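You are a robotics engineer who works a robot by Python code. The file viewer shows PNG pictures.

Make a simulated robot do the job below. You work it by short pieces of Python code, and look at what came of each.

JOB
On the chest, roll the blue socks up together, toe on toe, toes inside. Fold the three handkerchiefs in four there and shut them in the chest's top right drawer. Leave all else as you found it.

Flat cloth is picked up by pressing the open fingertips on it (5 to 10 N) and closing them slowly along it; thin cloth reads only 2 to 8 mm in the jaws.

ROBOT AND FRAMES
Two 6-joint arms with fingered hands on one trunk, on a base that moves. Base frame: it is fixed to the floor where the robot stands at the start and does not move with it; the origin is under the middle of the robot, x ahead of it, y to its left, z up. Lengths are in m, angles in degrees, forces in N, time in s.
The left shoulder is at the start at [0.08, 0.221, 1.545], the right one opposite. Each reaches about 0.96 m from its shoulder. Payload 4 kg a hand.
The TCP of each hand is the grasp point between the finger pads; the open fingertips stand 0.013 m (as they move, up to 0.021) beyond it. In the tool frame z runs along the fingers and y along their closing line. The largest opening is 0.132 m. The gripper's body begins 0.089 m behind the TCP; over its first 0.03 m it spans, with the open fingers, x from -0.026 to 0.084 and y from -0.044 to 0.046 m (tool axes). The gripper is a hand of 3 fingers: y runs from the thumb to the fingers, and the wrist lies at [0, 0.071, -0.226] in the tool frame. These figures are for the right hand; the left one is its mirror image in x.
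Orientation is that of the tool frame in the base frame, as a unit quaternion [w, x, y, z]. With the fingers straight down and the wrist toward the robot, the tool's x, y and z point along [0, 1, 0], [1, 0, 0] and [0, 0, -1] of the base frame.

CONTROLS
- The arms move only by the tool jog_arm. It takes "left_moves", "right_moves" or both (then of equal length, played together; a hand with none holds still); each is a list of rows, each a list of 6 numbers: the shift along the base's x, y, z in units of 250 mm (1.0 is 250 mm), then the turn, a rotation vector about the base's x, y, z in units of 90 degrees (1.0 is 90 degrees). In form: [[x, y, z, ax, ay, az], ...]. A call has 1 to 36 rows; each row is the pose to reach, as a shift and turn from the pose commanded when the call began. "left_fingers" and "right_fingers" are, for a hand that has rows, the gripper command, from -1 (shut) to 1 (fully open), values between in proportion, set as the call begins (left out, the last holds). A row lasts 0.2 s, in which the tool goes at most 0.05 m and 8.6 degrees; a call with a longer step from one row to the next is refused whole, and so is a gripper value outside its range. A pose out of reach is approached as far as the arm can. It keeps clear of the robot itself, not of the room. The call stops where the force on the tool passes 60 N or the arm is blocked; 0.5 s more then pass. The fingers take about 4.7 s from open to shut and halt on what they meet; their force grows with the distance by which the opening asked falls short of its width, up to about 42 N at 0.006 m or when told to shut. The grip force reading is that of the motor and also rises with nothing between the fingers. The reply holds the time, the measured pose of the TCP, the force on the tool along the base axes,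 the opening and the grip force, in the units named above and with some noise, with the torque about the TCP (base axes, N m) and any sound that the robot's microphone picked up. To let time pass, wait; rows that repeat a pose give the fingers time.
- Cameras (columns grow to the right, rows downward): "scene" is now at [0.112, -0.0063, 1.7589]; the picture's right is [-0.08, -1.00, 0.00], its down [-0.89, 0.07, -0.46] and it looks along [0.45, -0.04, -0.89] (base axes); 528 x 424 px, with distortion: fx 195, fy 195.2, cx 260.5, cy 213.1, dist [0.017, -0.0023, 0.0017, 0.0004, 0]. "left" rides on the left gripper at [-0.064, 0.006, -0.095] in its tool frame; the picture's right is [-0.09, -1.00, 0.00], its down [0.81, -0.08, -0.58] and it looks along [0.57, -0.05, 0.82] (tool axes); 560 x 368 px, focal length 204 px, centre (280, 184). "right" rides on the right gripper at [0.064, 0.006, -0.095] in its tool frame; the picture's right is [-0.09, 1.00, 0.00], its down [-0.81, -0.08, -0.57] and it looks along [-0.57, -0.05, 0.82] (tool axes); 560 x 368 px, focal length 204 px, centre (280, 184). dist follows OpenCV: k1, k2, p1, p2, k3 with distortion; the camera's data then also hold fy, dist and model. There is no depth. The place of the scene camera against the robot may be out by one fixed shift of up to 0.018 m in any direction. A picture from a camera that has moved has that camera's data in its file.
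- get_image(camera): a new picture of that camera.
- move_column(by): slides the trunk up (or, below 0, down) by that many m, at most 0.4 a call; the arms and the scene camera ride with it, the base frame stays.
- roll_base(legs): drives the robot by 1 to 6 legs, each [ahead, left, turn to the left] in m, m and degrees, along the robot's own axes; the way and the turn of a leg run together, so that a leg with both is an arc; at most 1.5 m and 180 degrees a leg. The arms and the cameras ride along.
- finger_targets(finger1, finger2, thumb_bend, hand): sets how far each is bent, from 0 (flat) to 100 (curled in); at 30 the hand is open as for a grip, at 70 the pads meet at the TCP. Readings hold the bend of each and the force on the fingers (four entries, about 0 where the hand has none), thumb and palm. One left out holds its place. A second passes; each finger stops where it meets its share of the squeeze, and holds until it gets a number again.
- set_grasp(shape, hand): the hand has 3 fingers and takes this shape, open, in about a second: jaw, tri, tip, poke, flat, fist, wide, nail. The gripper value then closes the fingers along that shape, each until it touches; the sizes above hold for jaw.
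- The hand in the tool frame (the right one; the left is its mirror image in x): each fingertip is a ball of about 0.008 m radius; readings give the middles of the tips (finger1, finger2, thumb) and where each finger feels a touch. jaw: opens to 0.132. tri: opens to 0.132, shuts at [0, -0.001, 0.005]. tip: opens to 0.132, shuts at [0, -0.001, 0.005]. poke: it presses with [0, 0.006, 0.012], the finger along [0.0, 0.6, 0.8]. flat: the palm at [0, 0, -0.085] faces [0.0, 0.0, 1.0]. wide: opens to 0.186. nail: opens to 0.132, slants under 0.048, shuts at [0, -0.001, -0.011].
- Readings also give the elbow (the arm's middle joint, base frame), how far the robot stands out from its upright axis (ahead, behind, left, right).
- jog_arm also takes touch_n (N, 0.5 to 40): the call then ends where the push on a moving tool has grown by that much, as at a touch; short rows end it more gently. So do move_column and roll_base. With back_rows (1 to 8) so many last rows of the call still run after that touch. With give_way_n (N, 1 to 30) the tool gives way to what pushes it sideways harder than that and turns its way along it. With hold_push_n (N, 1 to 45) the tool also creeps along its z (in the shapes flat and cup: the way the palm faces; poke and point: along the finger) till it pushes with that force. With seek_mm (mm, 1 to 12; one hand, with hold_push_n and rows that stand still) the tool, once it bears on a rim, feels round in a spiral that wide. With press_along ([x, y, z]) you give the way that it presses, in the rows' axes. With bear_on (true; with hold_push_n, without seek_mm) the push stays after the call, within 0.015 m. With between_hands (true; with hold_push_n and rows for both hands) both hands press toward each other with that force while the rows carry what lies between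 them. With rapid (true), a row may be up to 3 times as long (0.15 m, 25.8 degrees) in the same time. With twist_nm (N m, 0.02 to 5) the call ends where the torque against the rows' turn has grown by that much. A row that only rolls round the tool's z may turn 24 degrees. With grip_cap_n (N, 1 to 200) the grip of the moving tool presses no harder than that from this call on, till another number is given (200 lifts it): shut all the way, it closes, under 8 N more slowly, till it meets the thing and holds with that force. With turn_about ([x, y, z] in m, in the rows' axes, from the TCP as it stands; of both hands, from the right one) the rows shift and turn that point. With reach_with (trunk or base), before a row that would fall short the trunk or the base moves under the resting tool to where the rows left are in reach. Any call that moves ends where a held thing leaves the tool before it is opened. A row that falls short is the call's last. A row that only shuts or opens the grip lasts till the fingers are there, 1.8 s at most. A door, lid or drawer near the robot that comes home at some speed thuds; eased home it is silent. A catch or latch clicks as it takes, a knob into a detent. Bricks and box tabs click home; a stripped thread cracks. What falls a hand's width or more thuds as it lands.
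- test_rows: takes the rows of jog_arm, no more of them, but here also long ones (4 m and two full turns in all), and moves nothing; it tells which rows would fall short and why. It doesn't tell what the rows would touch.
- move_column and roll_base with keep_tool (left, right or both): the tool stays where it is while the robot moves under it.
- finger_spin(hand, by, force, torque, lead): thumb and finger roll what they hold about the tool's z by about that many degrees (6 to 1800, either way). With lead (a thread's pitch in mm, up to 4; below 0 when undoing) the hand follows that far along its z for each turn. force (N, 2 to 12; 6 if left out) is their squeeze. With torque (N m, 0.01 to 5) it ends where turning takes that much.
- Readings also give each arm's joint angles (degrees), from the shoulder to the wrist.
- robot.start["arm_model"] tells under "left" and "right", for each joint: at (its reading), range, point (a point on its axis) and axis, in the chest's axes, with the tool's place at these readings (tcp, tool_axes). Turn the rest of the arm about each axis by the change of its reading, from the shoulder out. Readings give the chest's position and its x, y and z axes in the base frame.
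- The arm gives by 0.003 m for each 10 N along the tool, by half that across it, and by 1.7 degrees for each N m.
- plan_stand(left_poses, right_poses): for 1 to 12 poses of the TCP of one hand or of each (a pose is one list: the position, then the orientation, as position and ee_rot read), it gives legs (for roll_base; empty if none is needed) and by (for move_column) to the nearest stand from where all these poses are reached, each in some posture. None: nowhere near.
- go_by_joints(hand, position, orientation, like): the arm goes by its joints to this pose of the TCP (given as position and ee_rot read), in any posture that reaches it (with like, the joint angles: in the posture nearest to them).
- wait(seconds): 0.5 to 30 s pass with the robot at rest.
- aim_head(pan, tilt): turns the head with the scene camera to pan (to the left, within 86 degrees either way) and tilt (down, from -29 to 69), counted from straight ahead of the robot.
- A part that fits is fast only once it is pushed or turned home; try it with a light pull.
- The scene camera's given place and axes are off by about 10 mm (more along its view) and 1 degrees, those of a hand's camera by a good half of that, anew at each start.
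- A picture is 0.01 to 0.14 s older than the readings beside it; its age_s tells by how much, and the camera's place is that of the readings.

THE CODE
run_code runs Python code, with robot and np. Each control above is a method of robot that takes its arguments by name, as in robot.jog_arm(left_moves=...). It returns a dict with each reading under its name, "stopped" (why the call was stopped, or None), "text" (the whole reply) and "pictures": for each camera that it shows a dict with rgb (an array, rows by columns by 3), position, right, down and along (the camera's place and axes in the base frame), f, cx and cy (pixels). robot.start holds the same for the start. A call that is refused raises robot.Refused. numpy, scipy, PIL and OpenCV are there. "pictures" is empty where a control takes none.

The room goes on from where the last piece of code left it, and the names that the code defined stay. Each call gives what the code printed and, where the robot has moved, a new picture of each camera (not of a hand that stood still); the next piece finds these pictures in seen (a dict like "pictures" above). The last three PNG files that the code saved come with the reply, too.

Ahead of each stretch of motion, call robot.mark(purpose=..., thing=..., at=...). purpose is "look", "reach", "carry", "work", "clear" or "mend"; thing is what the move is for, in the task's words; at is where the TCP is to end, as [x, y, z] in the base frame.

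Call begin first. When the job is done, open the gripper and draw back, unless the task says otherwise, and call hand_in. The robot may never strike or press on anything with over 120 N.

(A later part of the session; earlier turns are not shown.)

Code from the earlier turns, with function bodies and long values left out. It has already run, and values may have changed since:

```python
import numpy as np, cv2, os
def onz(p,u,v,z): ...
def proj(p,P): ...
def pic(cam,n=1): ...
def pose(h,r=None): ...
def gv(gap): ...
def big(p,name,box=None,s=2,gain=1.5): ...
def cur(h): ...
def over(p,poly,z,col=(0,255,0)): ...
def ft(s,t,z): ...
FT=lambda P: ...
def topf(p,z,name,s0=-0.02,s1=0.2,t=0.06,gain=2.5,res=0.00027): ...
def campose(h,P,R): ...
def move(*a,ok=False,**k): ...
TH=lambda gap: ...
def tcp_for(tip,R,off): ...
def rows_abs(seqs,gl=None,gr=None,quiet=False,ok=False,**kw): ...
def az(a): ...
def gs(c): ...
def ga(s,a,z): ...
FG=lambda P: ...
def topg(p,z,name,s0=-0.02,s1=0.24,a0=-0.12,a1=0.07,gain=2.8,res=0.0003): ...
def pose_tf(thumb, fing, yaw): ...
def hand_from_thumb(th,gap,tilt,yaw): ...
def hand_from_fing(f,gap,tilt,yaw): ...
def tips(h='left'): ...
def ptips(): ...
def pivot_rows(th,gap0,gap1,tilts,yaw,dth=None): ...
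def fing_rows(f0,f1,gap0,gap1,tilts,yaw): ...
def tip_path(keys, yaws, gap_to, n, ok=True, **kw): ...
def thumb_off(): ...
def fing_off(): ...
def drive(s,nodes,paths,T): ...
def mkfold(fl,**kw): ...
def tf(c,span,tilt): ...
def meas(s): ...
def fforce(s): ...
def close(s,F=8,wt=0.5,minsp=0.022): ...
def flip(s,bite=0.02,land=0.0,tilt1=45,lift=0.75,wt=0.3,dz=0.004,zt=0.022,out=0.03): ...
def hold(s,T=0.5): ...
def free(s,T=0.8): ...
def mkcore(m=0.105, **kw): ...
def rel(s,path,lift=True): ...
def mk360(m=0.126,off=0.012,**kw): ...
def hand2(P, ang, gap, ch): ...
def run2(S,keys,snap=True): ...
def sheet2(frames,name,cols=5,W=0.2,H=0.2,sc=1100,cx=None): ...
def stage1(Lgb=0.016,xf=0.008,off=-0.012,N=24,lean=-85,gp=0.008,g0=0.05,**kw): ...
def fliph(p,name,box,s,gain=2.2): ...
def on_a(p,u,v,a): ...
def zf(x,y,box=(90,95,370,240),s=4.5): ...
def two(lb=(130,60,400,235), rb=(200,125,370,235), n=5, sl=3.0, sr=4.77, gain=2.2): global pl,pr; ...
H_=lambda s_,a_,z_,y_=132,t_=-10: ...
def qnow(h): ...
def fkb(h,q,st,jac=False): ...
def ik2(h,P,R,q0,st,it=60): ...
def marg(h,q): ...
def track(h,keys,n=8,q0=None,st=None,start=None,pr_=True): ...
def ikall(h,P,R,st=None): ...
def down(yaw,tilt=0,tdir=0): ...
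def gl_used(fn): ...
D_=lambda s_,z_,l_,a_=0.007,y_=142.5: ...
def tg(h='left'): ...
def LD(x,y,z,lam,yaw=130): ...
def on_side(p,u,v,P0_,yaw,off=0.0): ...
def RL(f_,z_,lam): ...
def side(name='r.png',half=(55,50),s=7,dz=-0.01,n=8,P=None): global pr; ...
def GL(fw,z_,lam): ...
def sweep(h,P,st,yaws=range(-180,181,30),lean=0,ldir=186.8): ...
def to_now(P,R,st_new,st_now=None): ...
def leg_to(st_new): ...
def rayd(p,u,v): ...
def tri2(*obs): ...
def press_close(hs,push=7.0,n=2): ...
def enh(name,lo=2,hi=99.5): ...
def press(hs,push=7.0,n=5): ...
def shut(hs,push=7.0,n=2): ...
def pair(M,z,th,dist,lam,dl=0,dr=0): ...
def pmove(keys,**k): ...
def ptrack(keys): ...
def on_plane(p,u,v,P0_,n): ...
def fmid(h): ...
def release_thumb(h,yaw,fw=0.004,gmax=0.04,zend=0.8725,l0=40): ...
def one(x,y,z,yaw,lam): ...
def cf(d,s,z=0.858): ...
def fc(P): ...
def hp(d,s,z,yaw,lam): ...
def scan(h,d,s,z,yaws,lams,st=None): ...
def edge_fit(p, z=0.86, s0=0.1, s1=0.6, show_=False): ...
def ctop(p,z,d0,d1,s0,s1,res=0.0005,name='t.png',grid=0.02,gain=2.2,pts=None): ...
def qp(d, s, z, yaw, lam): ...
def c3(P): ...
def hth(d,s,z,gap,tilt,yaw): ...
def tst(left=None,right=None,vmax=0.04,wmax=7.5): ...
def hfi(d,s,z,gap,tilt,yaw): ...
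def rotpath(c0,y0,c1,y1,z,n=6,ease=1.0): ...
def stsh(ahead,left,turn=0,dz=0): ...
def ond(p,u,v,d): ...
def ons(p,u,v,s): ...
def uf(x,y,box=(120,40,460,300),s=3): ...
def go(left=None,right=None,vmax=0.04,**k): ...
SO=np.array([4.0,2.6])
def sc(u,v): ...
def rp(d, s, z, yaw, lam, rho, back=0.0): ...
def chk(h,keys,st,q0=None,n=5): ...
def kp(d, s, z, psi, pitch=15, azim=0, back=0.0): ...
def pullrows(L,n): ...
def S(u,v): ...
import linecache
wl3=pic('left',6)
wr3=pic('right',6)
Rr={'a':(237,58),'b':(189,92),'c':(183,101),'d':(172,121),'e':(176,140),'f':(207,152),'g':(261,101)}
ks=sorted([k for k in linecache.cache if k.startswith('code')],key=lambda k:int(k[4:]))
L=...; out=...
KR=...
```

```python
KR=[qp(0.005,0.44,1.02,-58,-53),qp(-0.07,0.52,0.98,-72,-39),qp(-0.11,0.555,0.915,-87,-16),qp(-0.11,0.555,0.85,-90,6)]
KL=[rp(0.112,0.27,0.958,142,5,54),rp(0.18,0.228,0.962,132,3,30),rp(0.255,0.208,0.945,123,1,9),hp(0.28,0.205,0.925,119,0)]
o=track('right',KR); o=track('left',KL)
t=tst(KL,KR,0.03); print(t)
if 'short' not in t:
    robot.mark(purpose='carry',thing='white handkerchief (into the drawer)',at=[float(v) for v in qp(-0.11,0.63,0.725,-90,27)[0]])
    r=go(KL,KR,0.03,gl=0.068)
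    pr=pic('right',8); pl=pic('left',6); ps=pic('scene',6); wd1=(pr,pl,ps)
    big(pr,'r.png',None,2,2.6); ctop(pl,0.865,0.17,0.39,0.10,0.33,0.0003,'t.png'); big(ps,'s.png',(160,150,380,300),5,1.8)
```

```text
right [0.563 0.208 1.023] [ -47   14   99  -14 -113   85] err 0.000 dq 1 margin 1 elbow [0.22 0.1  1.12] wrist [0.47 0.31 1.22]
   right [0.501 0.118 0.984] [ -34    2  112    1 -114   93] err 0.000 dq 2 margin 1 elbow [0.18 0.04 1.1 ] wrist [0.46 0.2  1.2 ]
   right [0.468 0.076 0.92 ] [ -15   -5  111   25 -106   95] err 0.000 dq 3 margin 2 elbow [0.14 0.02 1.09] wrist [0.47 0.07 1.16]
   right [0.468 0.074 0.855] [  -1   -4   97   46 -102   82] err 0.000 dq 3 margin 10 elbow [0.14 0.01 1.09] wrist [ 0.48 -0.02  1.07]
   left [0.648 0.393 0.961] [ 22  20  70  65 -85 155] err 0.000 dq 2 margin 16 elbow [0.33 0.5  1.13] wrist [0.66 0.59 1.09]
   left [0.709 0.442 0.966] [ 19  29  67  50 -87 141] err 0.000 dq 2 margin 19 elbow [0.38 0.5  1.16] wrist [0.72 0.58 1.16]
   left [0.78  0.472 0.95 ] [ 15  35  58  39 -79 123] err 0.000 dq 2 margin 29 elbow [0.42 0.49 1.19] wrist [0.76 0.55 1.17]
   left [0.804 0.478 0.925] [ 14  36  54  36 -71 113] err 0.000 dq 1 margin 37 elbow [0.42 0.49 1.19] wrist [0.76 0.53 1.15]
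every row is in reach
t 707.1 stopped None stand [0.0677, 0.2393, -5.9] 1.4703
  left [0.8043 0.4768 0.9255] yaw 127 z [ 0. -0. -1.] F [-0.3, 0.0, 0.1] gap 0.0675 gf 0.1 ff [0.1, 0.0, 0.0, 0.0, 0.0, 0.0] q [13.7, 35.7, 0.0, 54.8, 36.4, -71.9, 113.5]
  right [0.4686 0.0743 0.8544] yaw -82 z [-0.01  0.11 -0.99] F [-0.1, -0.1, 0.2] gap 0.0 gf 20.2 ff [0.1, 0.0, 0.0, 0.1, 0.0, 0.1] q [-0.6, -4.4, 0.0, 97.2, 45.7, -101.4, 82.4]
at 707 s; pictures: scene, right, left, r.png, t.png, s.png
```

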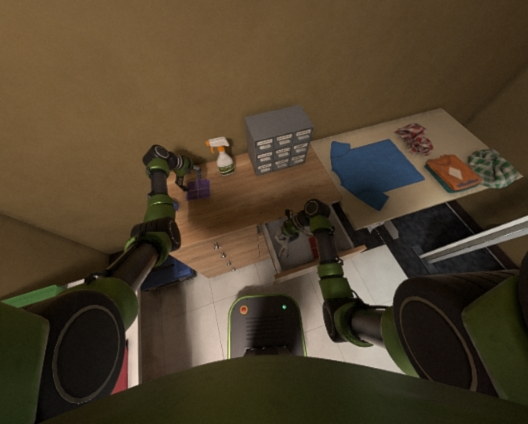

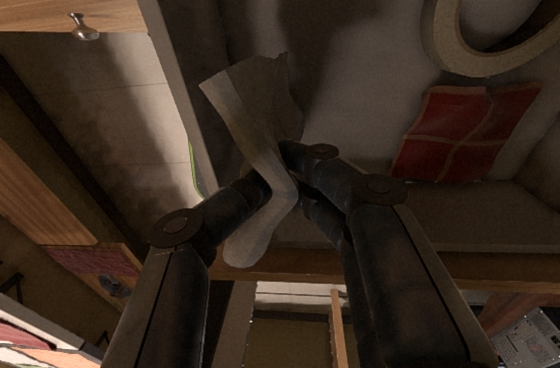

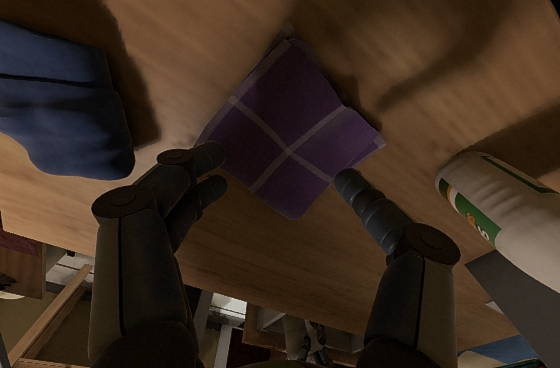

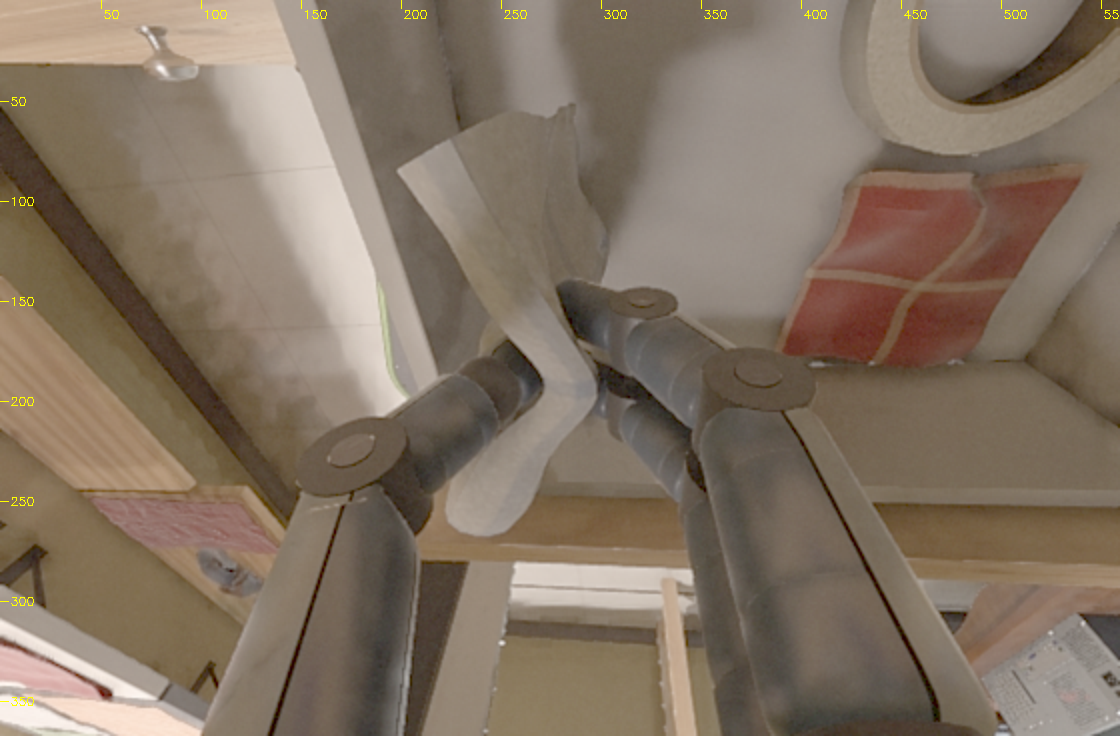

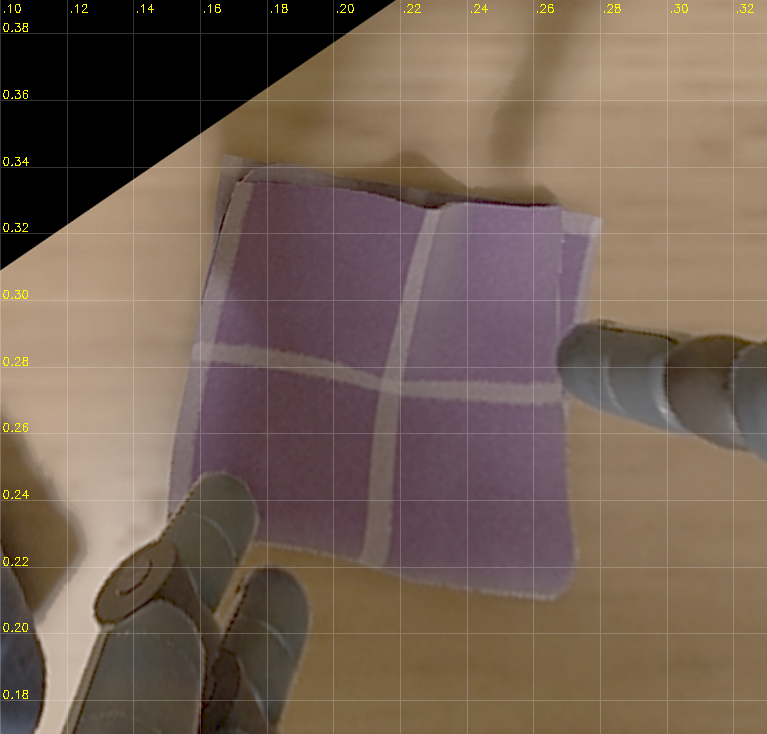

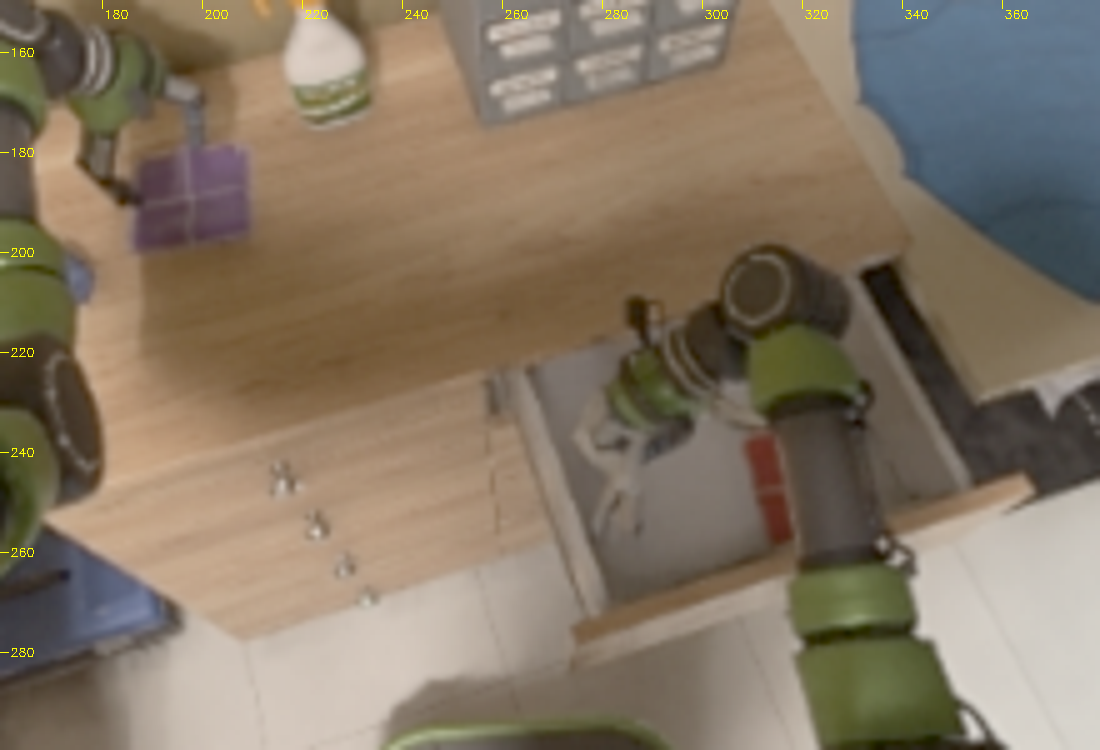

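```python
ps=pic('scene',24); pr=pic('right',12); wd1=(pr,pl,ps)
big(ps,'s.png',(260,215,320,275),14,1.8); enh('s.png',0.5,99.9)
big(pr,'r.png',(170,30,350,280),4,3.0); enh('r.png',0.5,99.5)
print(c3(np.array(pr['position'])),c3(np.array(ps['position'])))
print(proj(ps,pose('right')[0])+SO, [ (proj(ps,t)+SO).round(1) for t in tips('right')])
for (u,v) in [(198,85),(252,56),(285,51),(303,118),(240,267),(240,165)]:
    print((u,v),[c3(onz(pr,u+2.2,v+3.6,z)) for z in (0.75,0.78,0.85)])
```

```text
[-0.0466  0.5707  0.9477] [-0.3718  0.3664  1.6842]
[[285.7704 238.553 ]] [array([[285.7, 236.5]]), array([[287.5, 241.2]]), array([[284.6, 239.3]])]
(198, 85) [array([-0.0755,  0.4717,  0.75  ]), array([-0.0711,  0.4867,  0.78  ]), array([-0.0609,  0.5218,  0.85  ])]
(252, 56) [array([-0.057 ,  0.5266,  0.75  ]), array([-0.0554,  0.5333,  0.78  ]), array([-0.0517,  0.5489,  0.85  ])]
(285, 51) [array([-0.0559,  0.5547,  0.75  ]), array([-0.0545,  0.5571,  0.78  ]), array([-0.0512,  0.5628,  0.85  ])]
(303, 118) [array([-0.1123,  0.5681,  0.75  ]), array([-0.1023,  0.5685,  0.78  ]), array([-0.079 ,  0.5694,  0.85  ])]
(240, 267) [array([-0.3727,  0.4511,  0.75  ]), array([-0.3232,  0.4693,  0.78  ]), array([-0.2077,  0.5116,  0.85  ])]
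(240, 165) [array([-0.1631,  0.4943,  0.75  ]), array([-0.1454,  0.5059,  0.78  ]), array([-0.1041,  0.5329,  0.85  ])]
at 707 s; pictures: s.png, r.png
```

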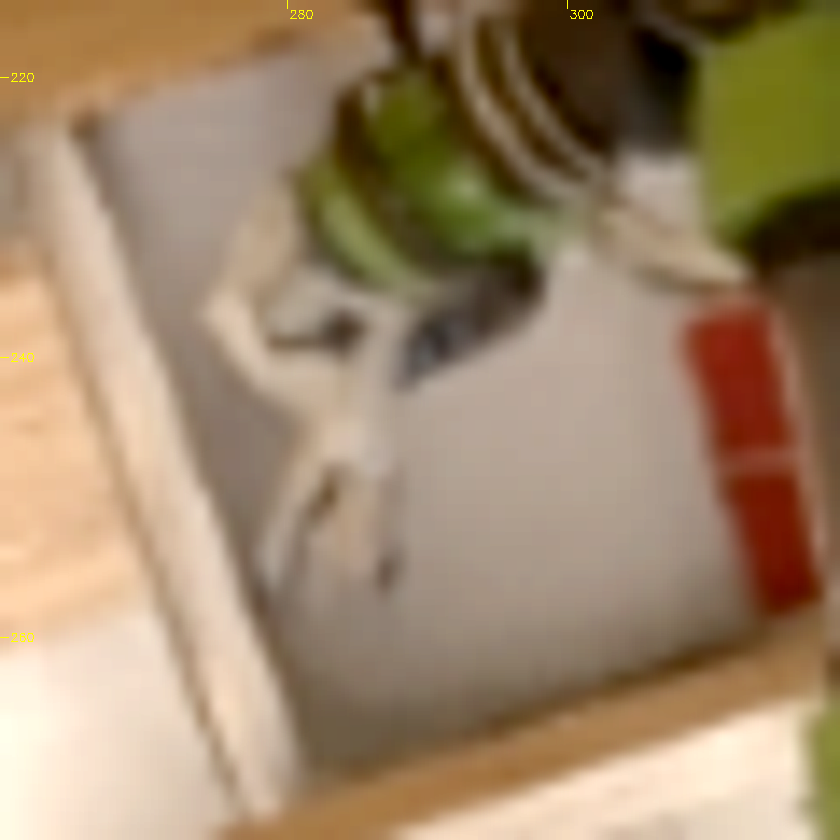

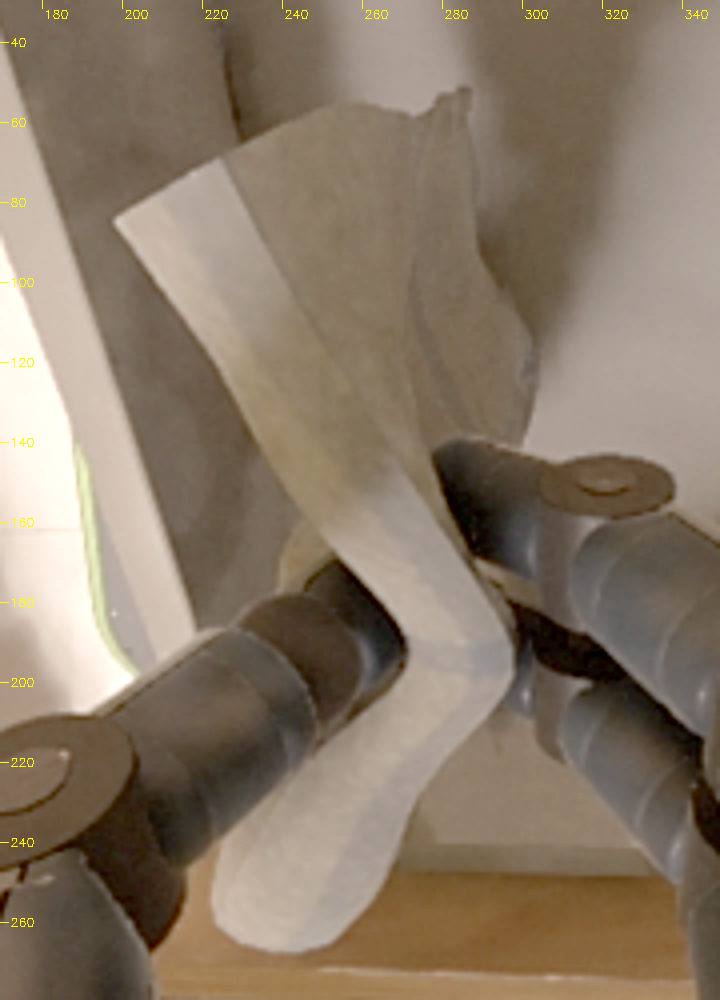

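```python
dW=-0.113
KR=[qp(dW,0.552,0.826,-90,14),qp(dW,0.564,0.803,-90,20),qp(dW,0.588,0.783,-90,23),qp(dW,0.613,0.758,-90,24),qp(dW,0.630,0.736,-90,24),qp(dW,0.636,0.723,-90,24)]
KL=[hp(0.283,0.207,0.919,116,0),hp(0.286,0.21,0.912,112,0),hp(0.289,0.212,0.904,108,0),hp(0.291,0.214,0.896,105,0),hp(0.292,0.215,0.889,104,0),hp(0.292,0.215,0.884,104,0)]
r=go(KL,KR,0.018,gl=0.06)
pr=pic('right',12); pl=pic('left',6); ps=pic('scene',12); wd2=(pr,pl,ps)
big(pr,'r.png',(60,0,460,300),2.7,3.0); enh('r.png',0.5,99.5); ctop(pl,0.865,0.19,0.37,0.12,0.31,0.0003,'t.png',pts=[t*[1,1,0]+[0,0,0.865] for t in tips('left')]); big(ps,'s.png',(255,200,345,285),10,1.8)
print([c3(t) for t in tips('right')],[c3(t) for t in tips('left')])
```

```text
t 710.1 stopped None stand [0.0677, 0.2393, -5.9] 1.4703
  left [0.8188 0.4686 0.8832] yaw 112 z [-0. -0. -1.] F [-0.3, 0.4, 0.0] gap 0.0599 gf 0.0 ff [0.0, 0.0, 0.0, 0.0, 0.0, 0.0] q [13.4, 50.2, 0.0, 20.6, 43.2, -66.2, 88.0]
  right [ 0.4766 -0.0083  0.7269] yaw -82 z [-0.06  0.4  -0.91] F [0.6, 0.2, 0.5] gap 0.0 gf 19.4 ff [0.0, 0.0, 0.0, 0.0, 0.0, 0.0] q [19.7, 15.9, 0.0, 41.8, 49.6, -100.8, 45.6]
[array([-0.1018,  0.6426,  0.7173]), array([-0.1255,  0.6406,  0.7185]), array([-0.1138,  0.6322,  0.726 ])] [array([0.2963, 0.1761, 0.8782]), array([0.2731, 0.1821, 0.8778]), array([0.303 , 0.2534, 0.8784])]
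at 710 s; pictures: scene, right, left, r.png, t.png, s.png
```

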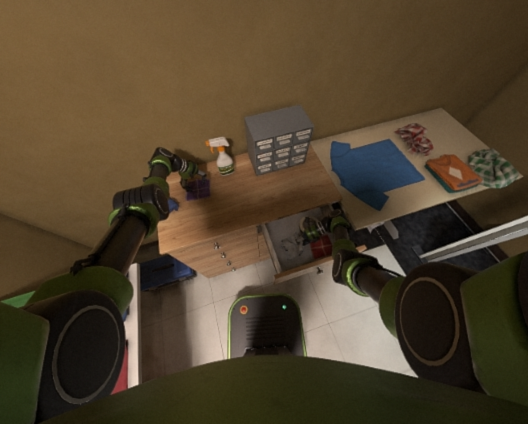

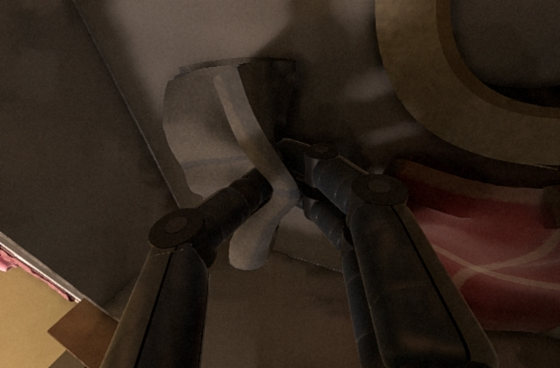

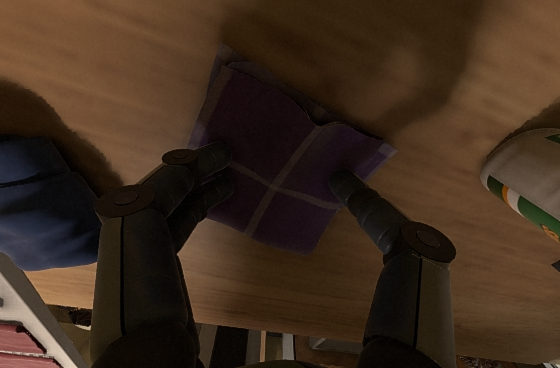

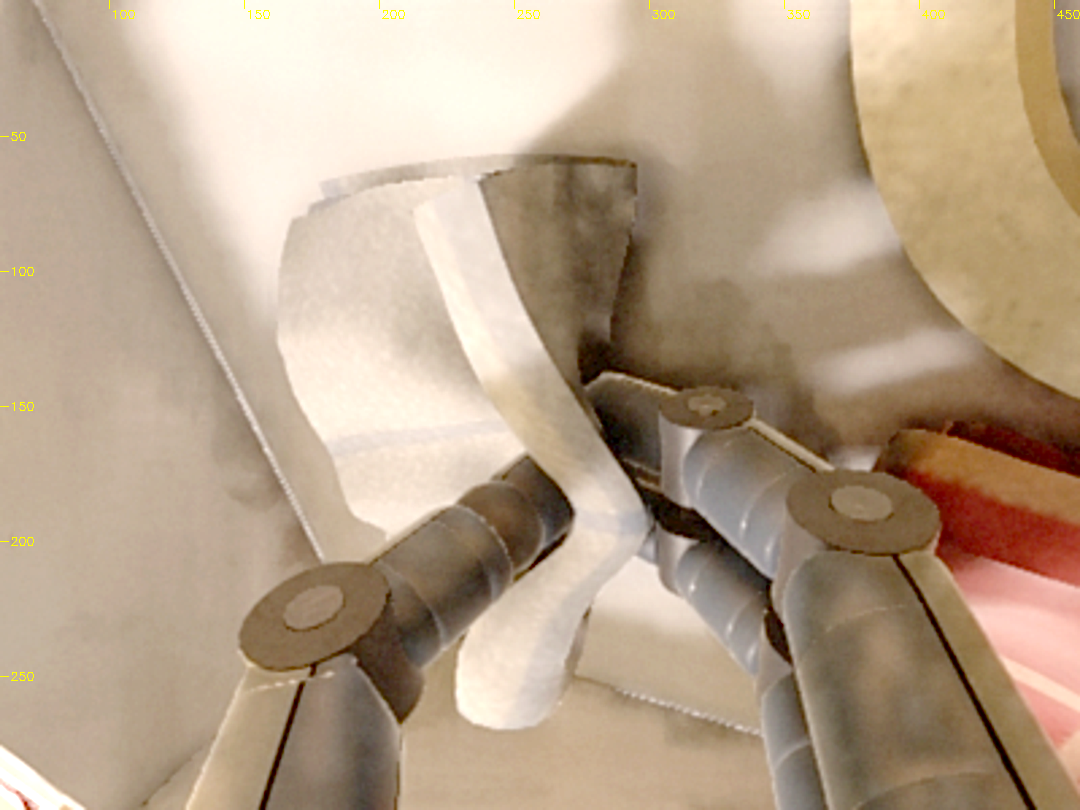

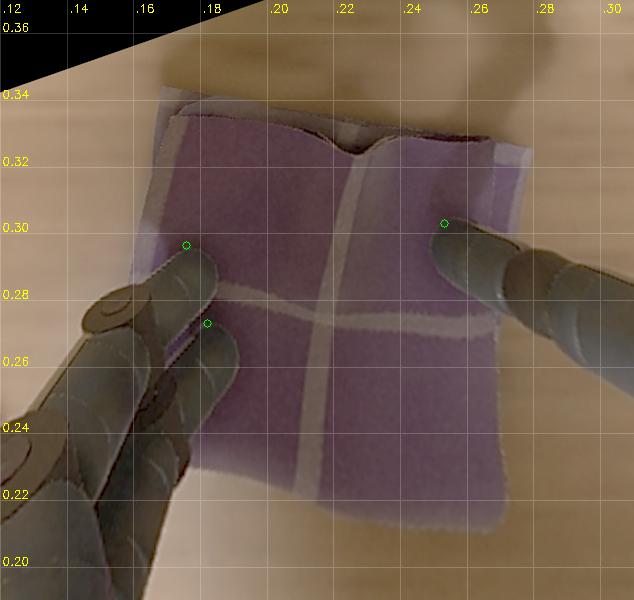

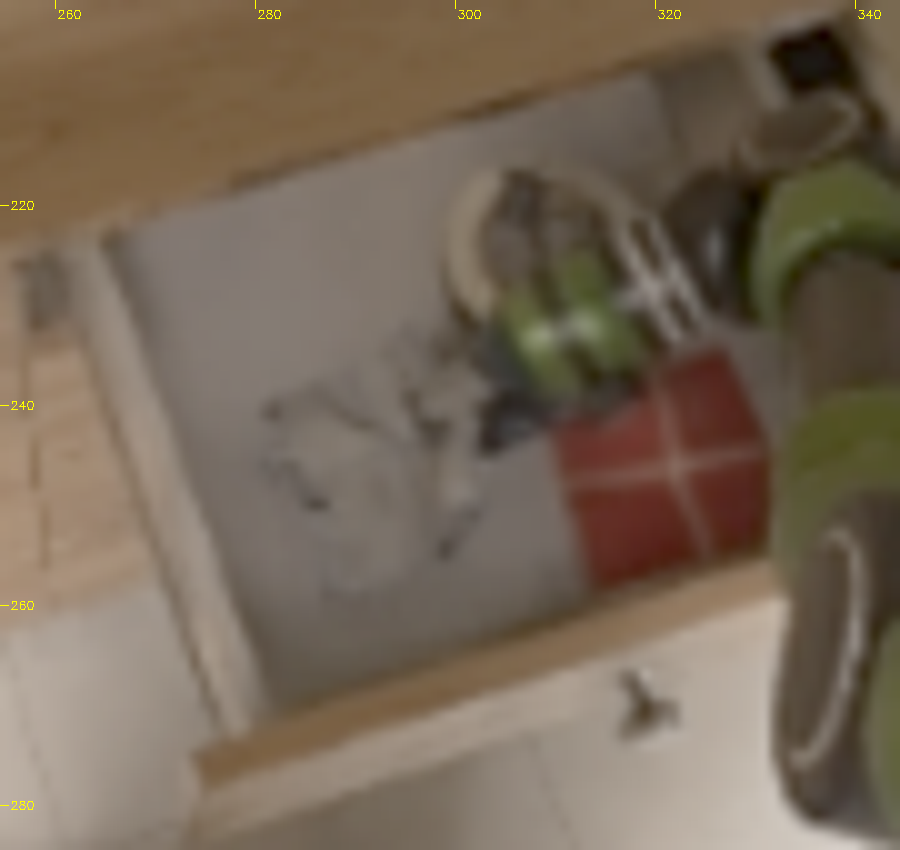

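```python
pr=pic('right',16); wd2=(pr,pl,ps)
ctop(pr,0.705,-0.22,0.0,0.48,0.76,0.0003,'t.png',gain=3.0); enh('t.png',0.5,99.5)
print(c3(np.array(pr['position'])))
for (u,v) in [(213,76),(238,64),(294,60),(179,67),(162,110),(190,190),(240,267)]:
    print((u,v),[c3(onz(pr,u+2.2,v+3.6,z)) for z in (0.705,0.72,0.75)])
p1=wd1[0]
for z in (0.725,0.735,0.749):
    pts=np.array([onz(p1,u+2.2,v+3.6,z) for u,v in [(459,10),(462,35),(480,50),(510,45),(540,25)]]); q=np.array([fc(x) for x in pts])
    A_=np.c_[2*q,np.ones(len(q))]; x_=np.linalg.lstsq(A_,(q**2).sum(1),rcond=None)[0]; print(z,'inner',x_[:2].round(3),np.sqrt(x_[2]+x_[:2]@x_[:2]).round(3))
    pts=np.array([onz(pr,u+2.2,v+3.6,z) for u,v in [(450,5),(453,40),(468,65),(500,88),(550,100)]]); q=np.array([fc(x) for x in pts])
    A_=np.c_[2*q,np.ones(len(q))]; x_=np.linalg.lstsq(A_,(q**2).sum(1),rcond=None)[0]; print(z,'inner2',x_[:2].round(3),np.sqrt(x_[2]+x_[:2]@x_[:2]).round(3))
big(pr,'r.png',None,2,3.0)
```

```text
[-0.0502  0.6817  0.8105]
(213, 76) [array([-0.0654,  0.5913,  0.705 ]), array([-0.0633,  0.6041,  0.72  ]), array([-0.0589,  0.6298,  0.75  ])]
(238, 64) [array([-0.0601,  0.6101,  0.705 ]), array([-0.0587,  0.6203,  0.72  ]), array([-0.0559,  0.6406,  0.75  ])]
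(294, 60) [array([-0.0599,  0.6421,  0.705 ]), array([-0.0586,  0.6477,  0.72  ]), array([-0.0558,  0.659 ,  0.75  ])]
(179, 67) [array([-0.0597,  0.5666,  0.705 ]), array([-0.0584,  0.583 ,  0.72  ]), array([-0.0557,  0.6157,  0.75  ])]
(162, 110) [array([-0.087,  0.535,  0.705]), array([-0.0818,  0.5559,  0.72  ]), array([-0.0713,  0.5976,  0.75  ])]
(190, 190) [array([-0.1652,  0.5277,  0.705 ]), array([-0.1488,  0.5496,  0.72  ]), array([-0.1161,  0.5934,  0.75  ])]
(240, 267) [array([-0.28  ,  0.5592,  0.705 ]), array([-0.2473,  0.5767,  0.72  ]), array([-0.182 ,  0.6115,  0.75  ])]
0.725 inner [-0.037  0.727] 0.035
0.725 inner2 [-0.037  0.728] 0.034
0.735 inner [-0.037  0.72 ] 0.034
0.735 inner2 [-0.039  0.723] 0.03
0.749 inner [-0.038  0.71 ] 0.031
0.749 inner2 [-0.041  0.715] 0.025
at 710 s; pictures: t.png, r.png
```

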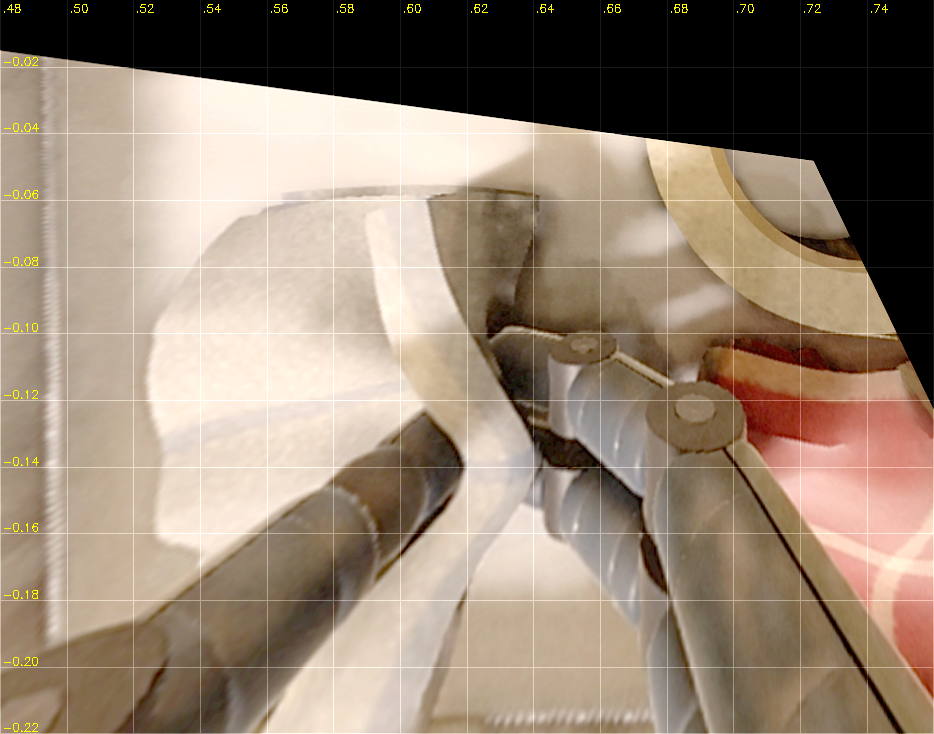

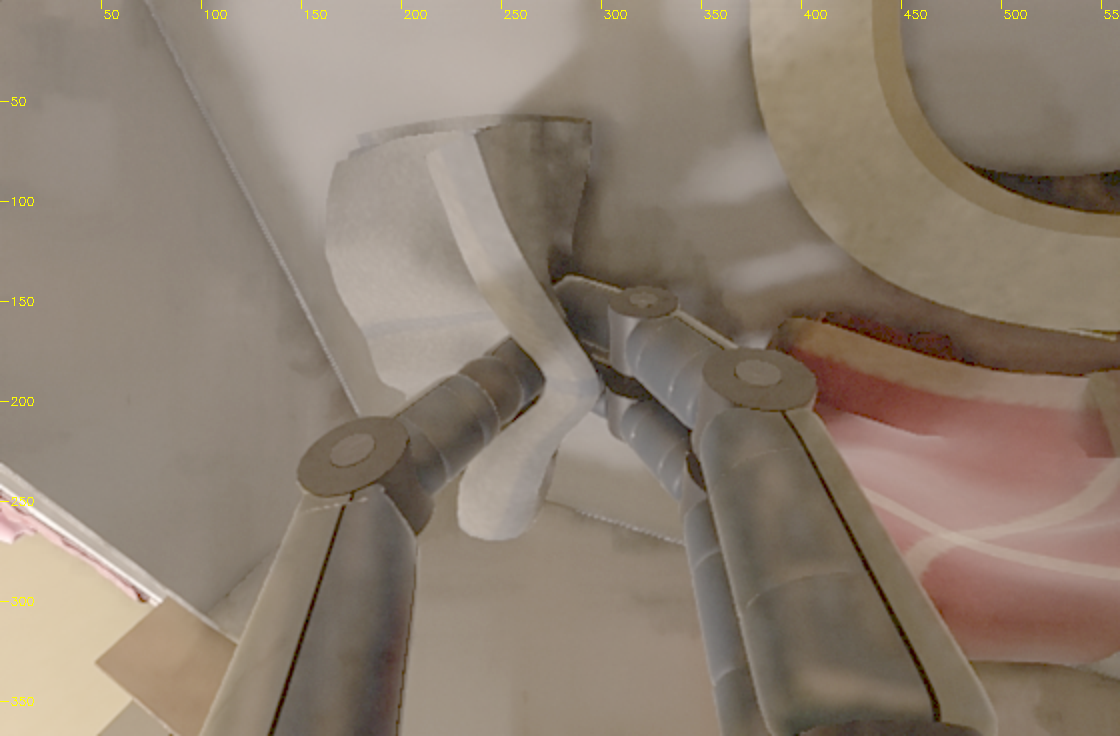

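```python
T=c3(tips('right')[2])
seq=[hth(T[0],T[1]+ds,T[2]+dz,gp,tl,-90) for ds,dz,gp,tl in [(0.001,0.001,0.004,-22),(0.002,0.002,0.009,-19),(0.004,0.003,0.014,-16),(0.006,0.004,0.020,-13),(0.008,0.005,0.026,-10),(0.010,0.006,0.030,-8),(0.012,0.006,0.030,-7)]]
print([c3(p) for p,_ in seq], c3(cur('right')[0]))
robot.mark(purpose='clear',thing='white handkerchief',at=[float(v) for v in seq[-1][0]])
r=rows_abs({'right':seq},gr=0.030)
pr=pic('right',12); ps=pic('scene',12); wd3=(pr,ps)
big(pr,'r.png',(60,0,460,300),2.7,3.0); enh('r.png',0.5,99.5)
ctop(pr,0.705,-0.22,0.0,0.48,0.76,0.0003,'t.png',gain=3.0); enh('t.png',0.5,99.5); big(ps,'s.png',(255,200,345,285),10,1.8)
print([c3(t) for t in tips('right')])
```

```text
[array([-0.1138,  0.6448,  0.7269]), array([-0.1138,  0.6482,  0.7277]), array([-0.1138,  0.6526,  0.7288]), array([-0.1138,  0.6575,  0.73  ]), array([-0.1138,  0.6624,  0.7314]), array([-0.1138,  0.6664,  0.7329]), array([-0.1138,  0.6683,  0.7334])] [-0.113   0.638   0.7276]
t 712.0 stopped None stand [0.0677, 0.2393, -5.9] 1.4703
  right [ 0.4811 -0.038   0.7326] yaw -82 z [-0.01  0.12 -0.99] F [-0.5, 0.0, -0.2] gap 0.0297 gf 0.0 ff [0.1, 0.0, 0.0, 0.0, 0.0, 0.0] q [16.3, 7.3, 0.0, 62.5, 39.5, -96.2, 54.4]
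[array([-0.1017,  0.691 ,  0.7238]), array([-0.1254,  0.6909,  0.7245]), array([-0.1132,  0.6438,  0.7313])]
at 712 s; pictures: scene, right, r.png, t.png, s.png
```

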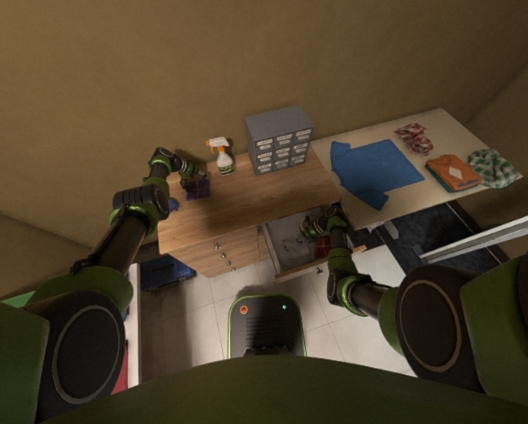

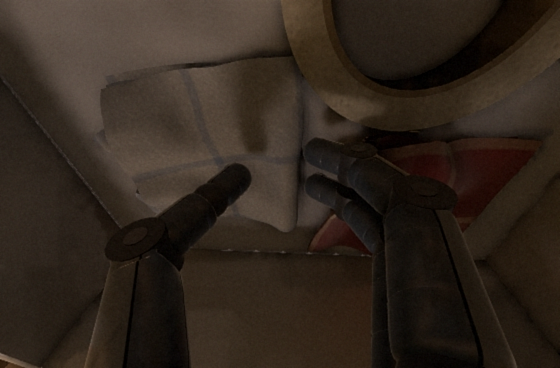

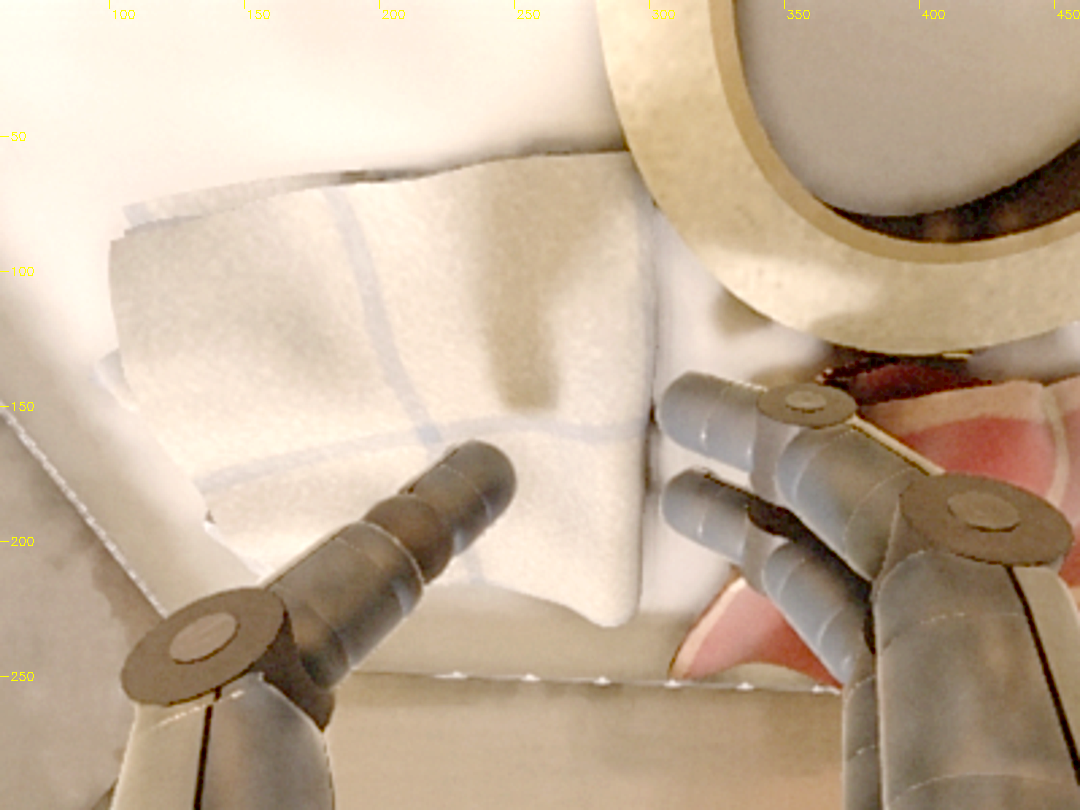

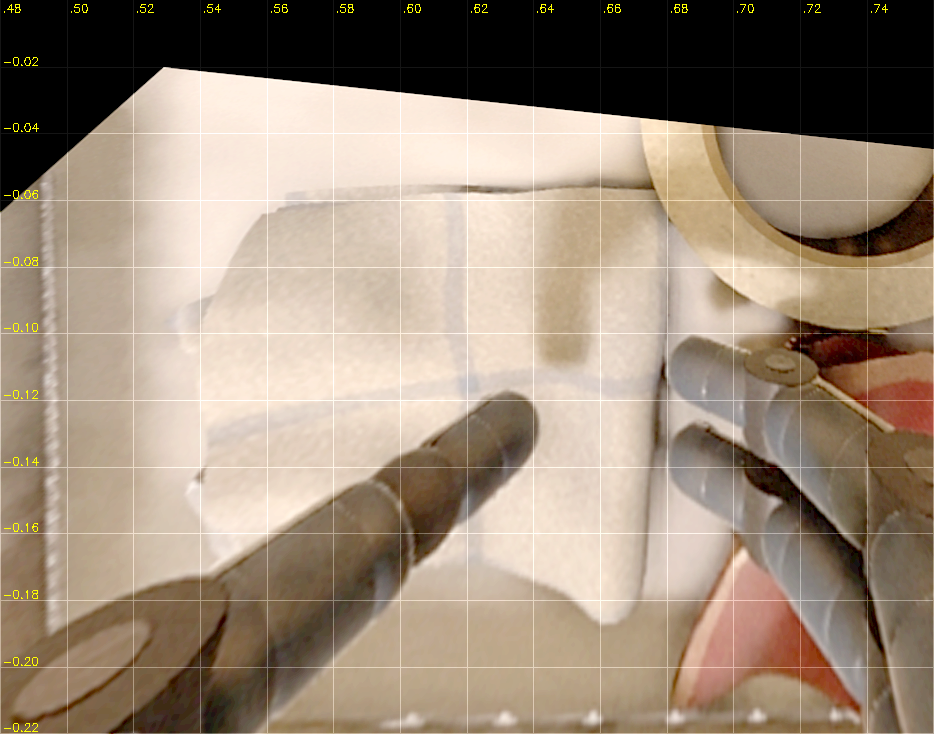

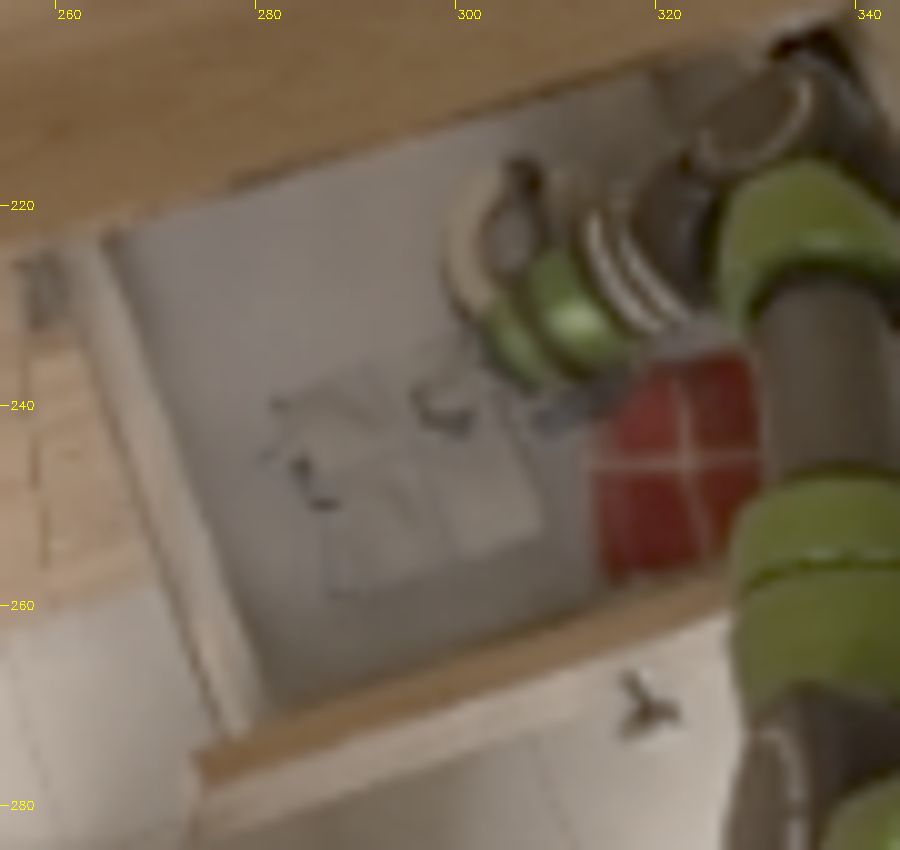

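```python
K=[hp(-0.113,0.662,0.752,-90,5),hp(-0.11,0.63,0.768,-90,2),hp(-0.105,0.60,0.762,-90,0)]
robot.mark(purpose='reach',thing='white handkerchief (slide it to the back of the drawer)',at=[float(v) for v in hp(-0.10,0.612,0.717,-90,0)[0]])
r=go(None,K,0.02,gr=0.06)
pr=pic('right',24); ps=pic('scene',24); wd4=(pr,ps)
big(pr,'r.png',(130,0,490,240),3,3.0); enh('r.png',0.5,99.9)
ctop(pr,0.705,-0.23,-0.03,0.49,0.84,0.0003,'t.png',gain=3.0); enh('t.png',0.5,99.9); big(ps,'s.png',(255,200,345,285),10,1.8)
print([c3(t) for t in tips('right')])
```

```text
t 713.6 stopped None stand [0.0677, 0.2393, -5.9] 1.4703
  right [0.479  0.0306 0.7613] yaw -82 z [-0. -0. -1.] F [-0.1, -0.4, -0.1] gap 0.0591 gf 0.1 ff [0.0, 0.0, 0.1, 0.1, 0.1, 0.0] q [2.5, -0.4, 0.0, 78.6, 38.0, -91.3, 69.7]
[array([-0.0936,  0.6389,  0.7568]), array([-0.1175,  0.6365,  0.7562]), array([-0.1057,  0.5618,  0.7568])]
at 714 s; pictures: scene, right, r.png, t.png, s.png
```

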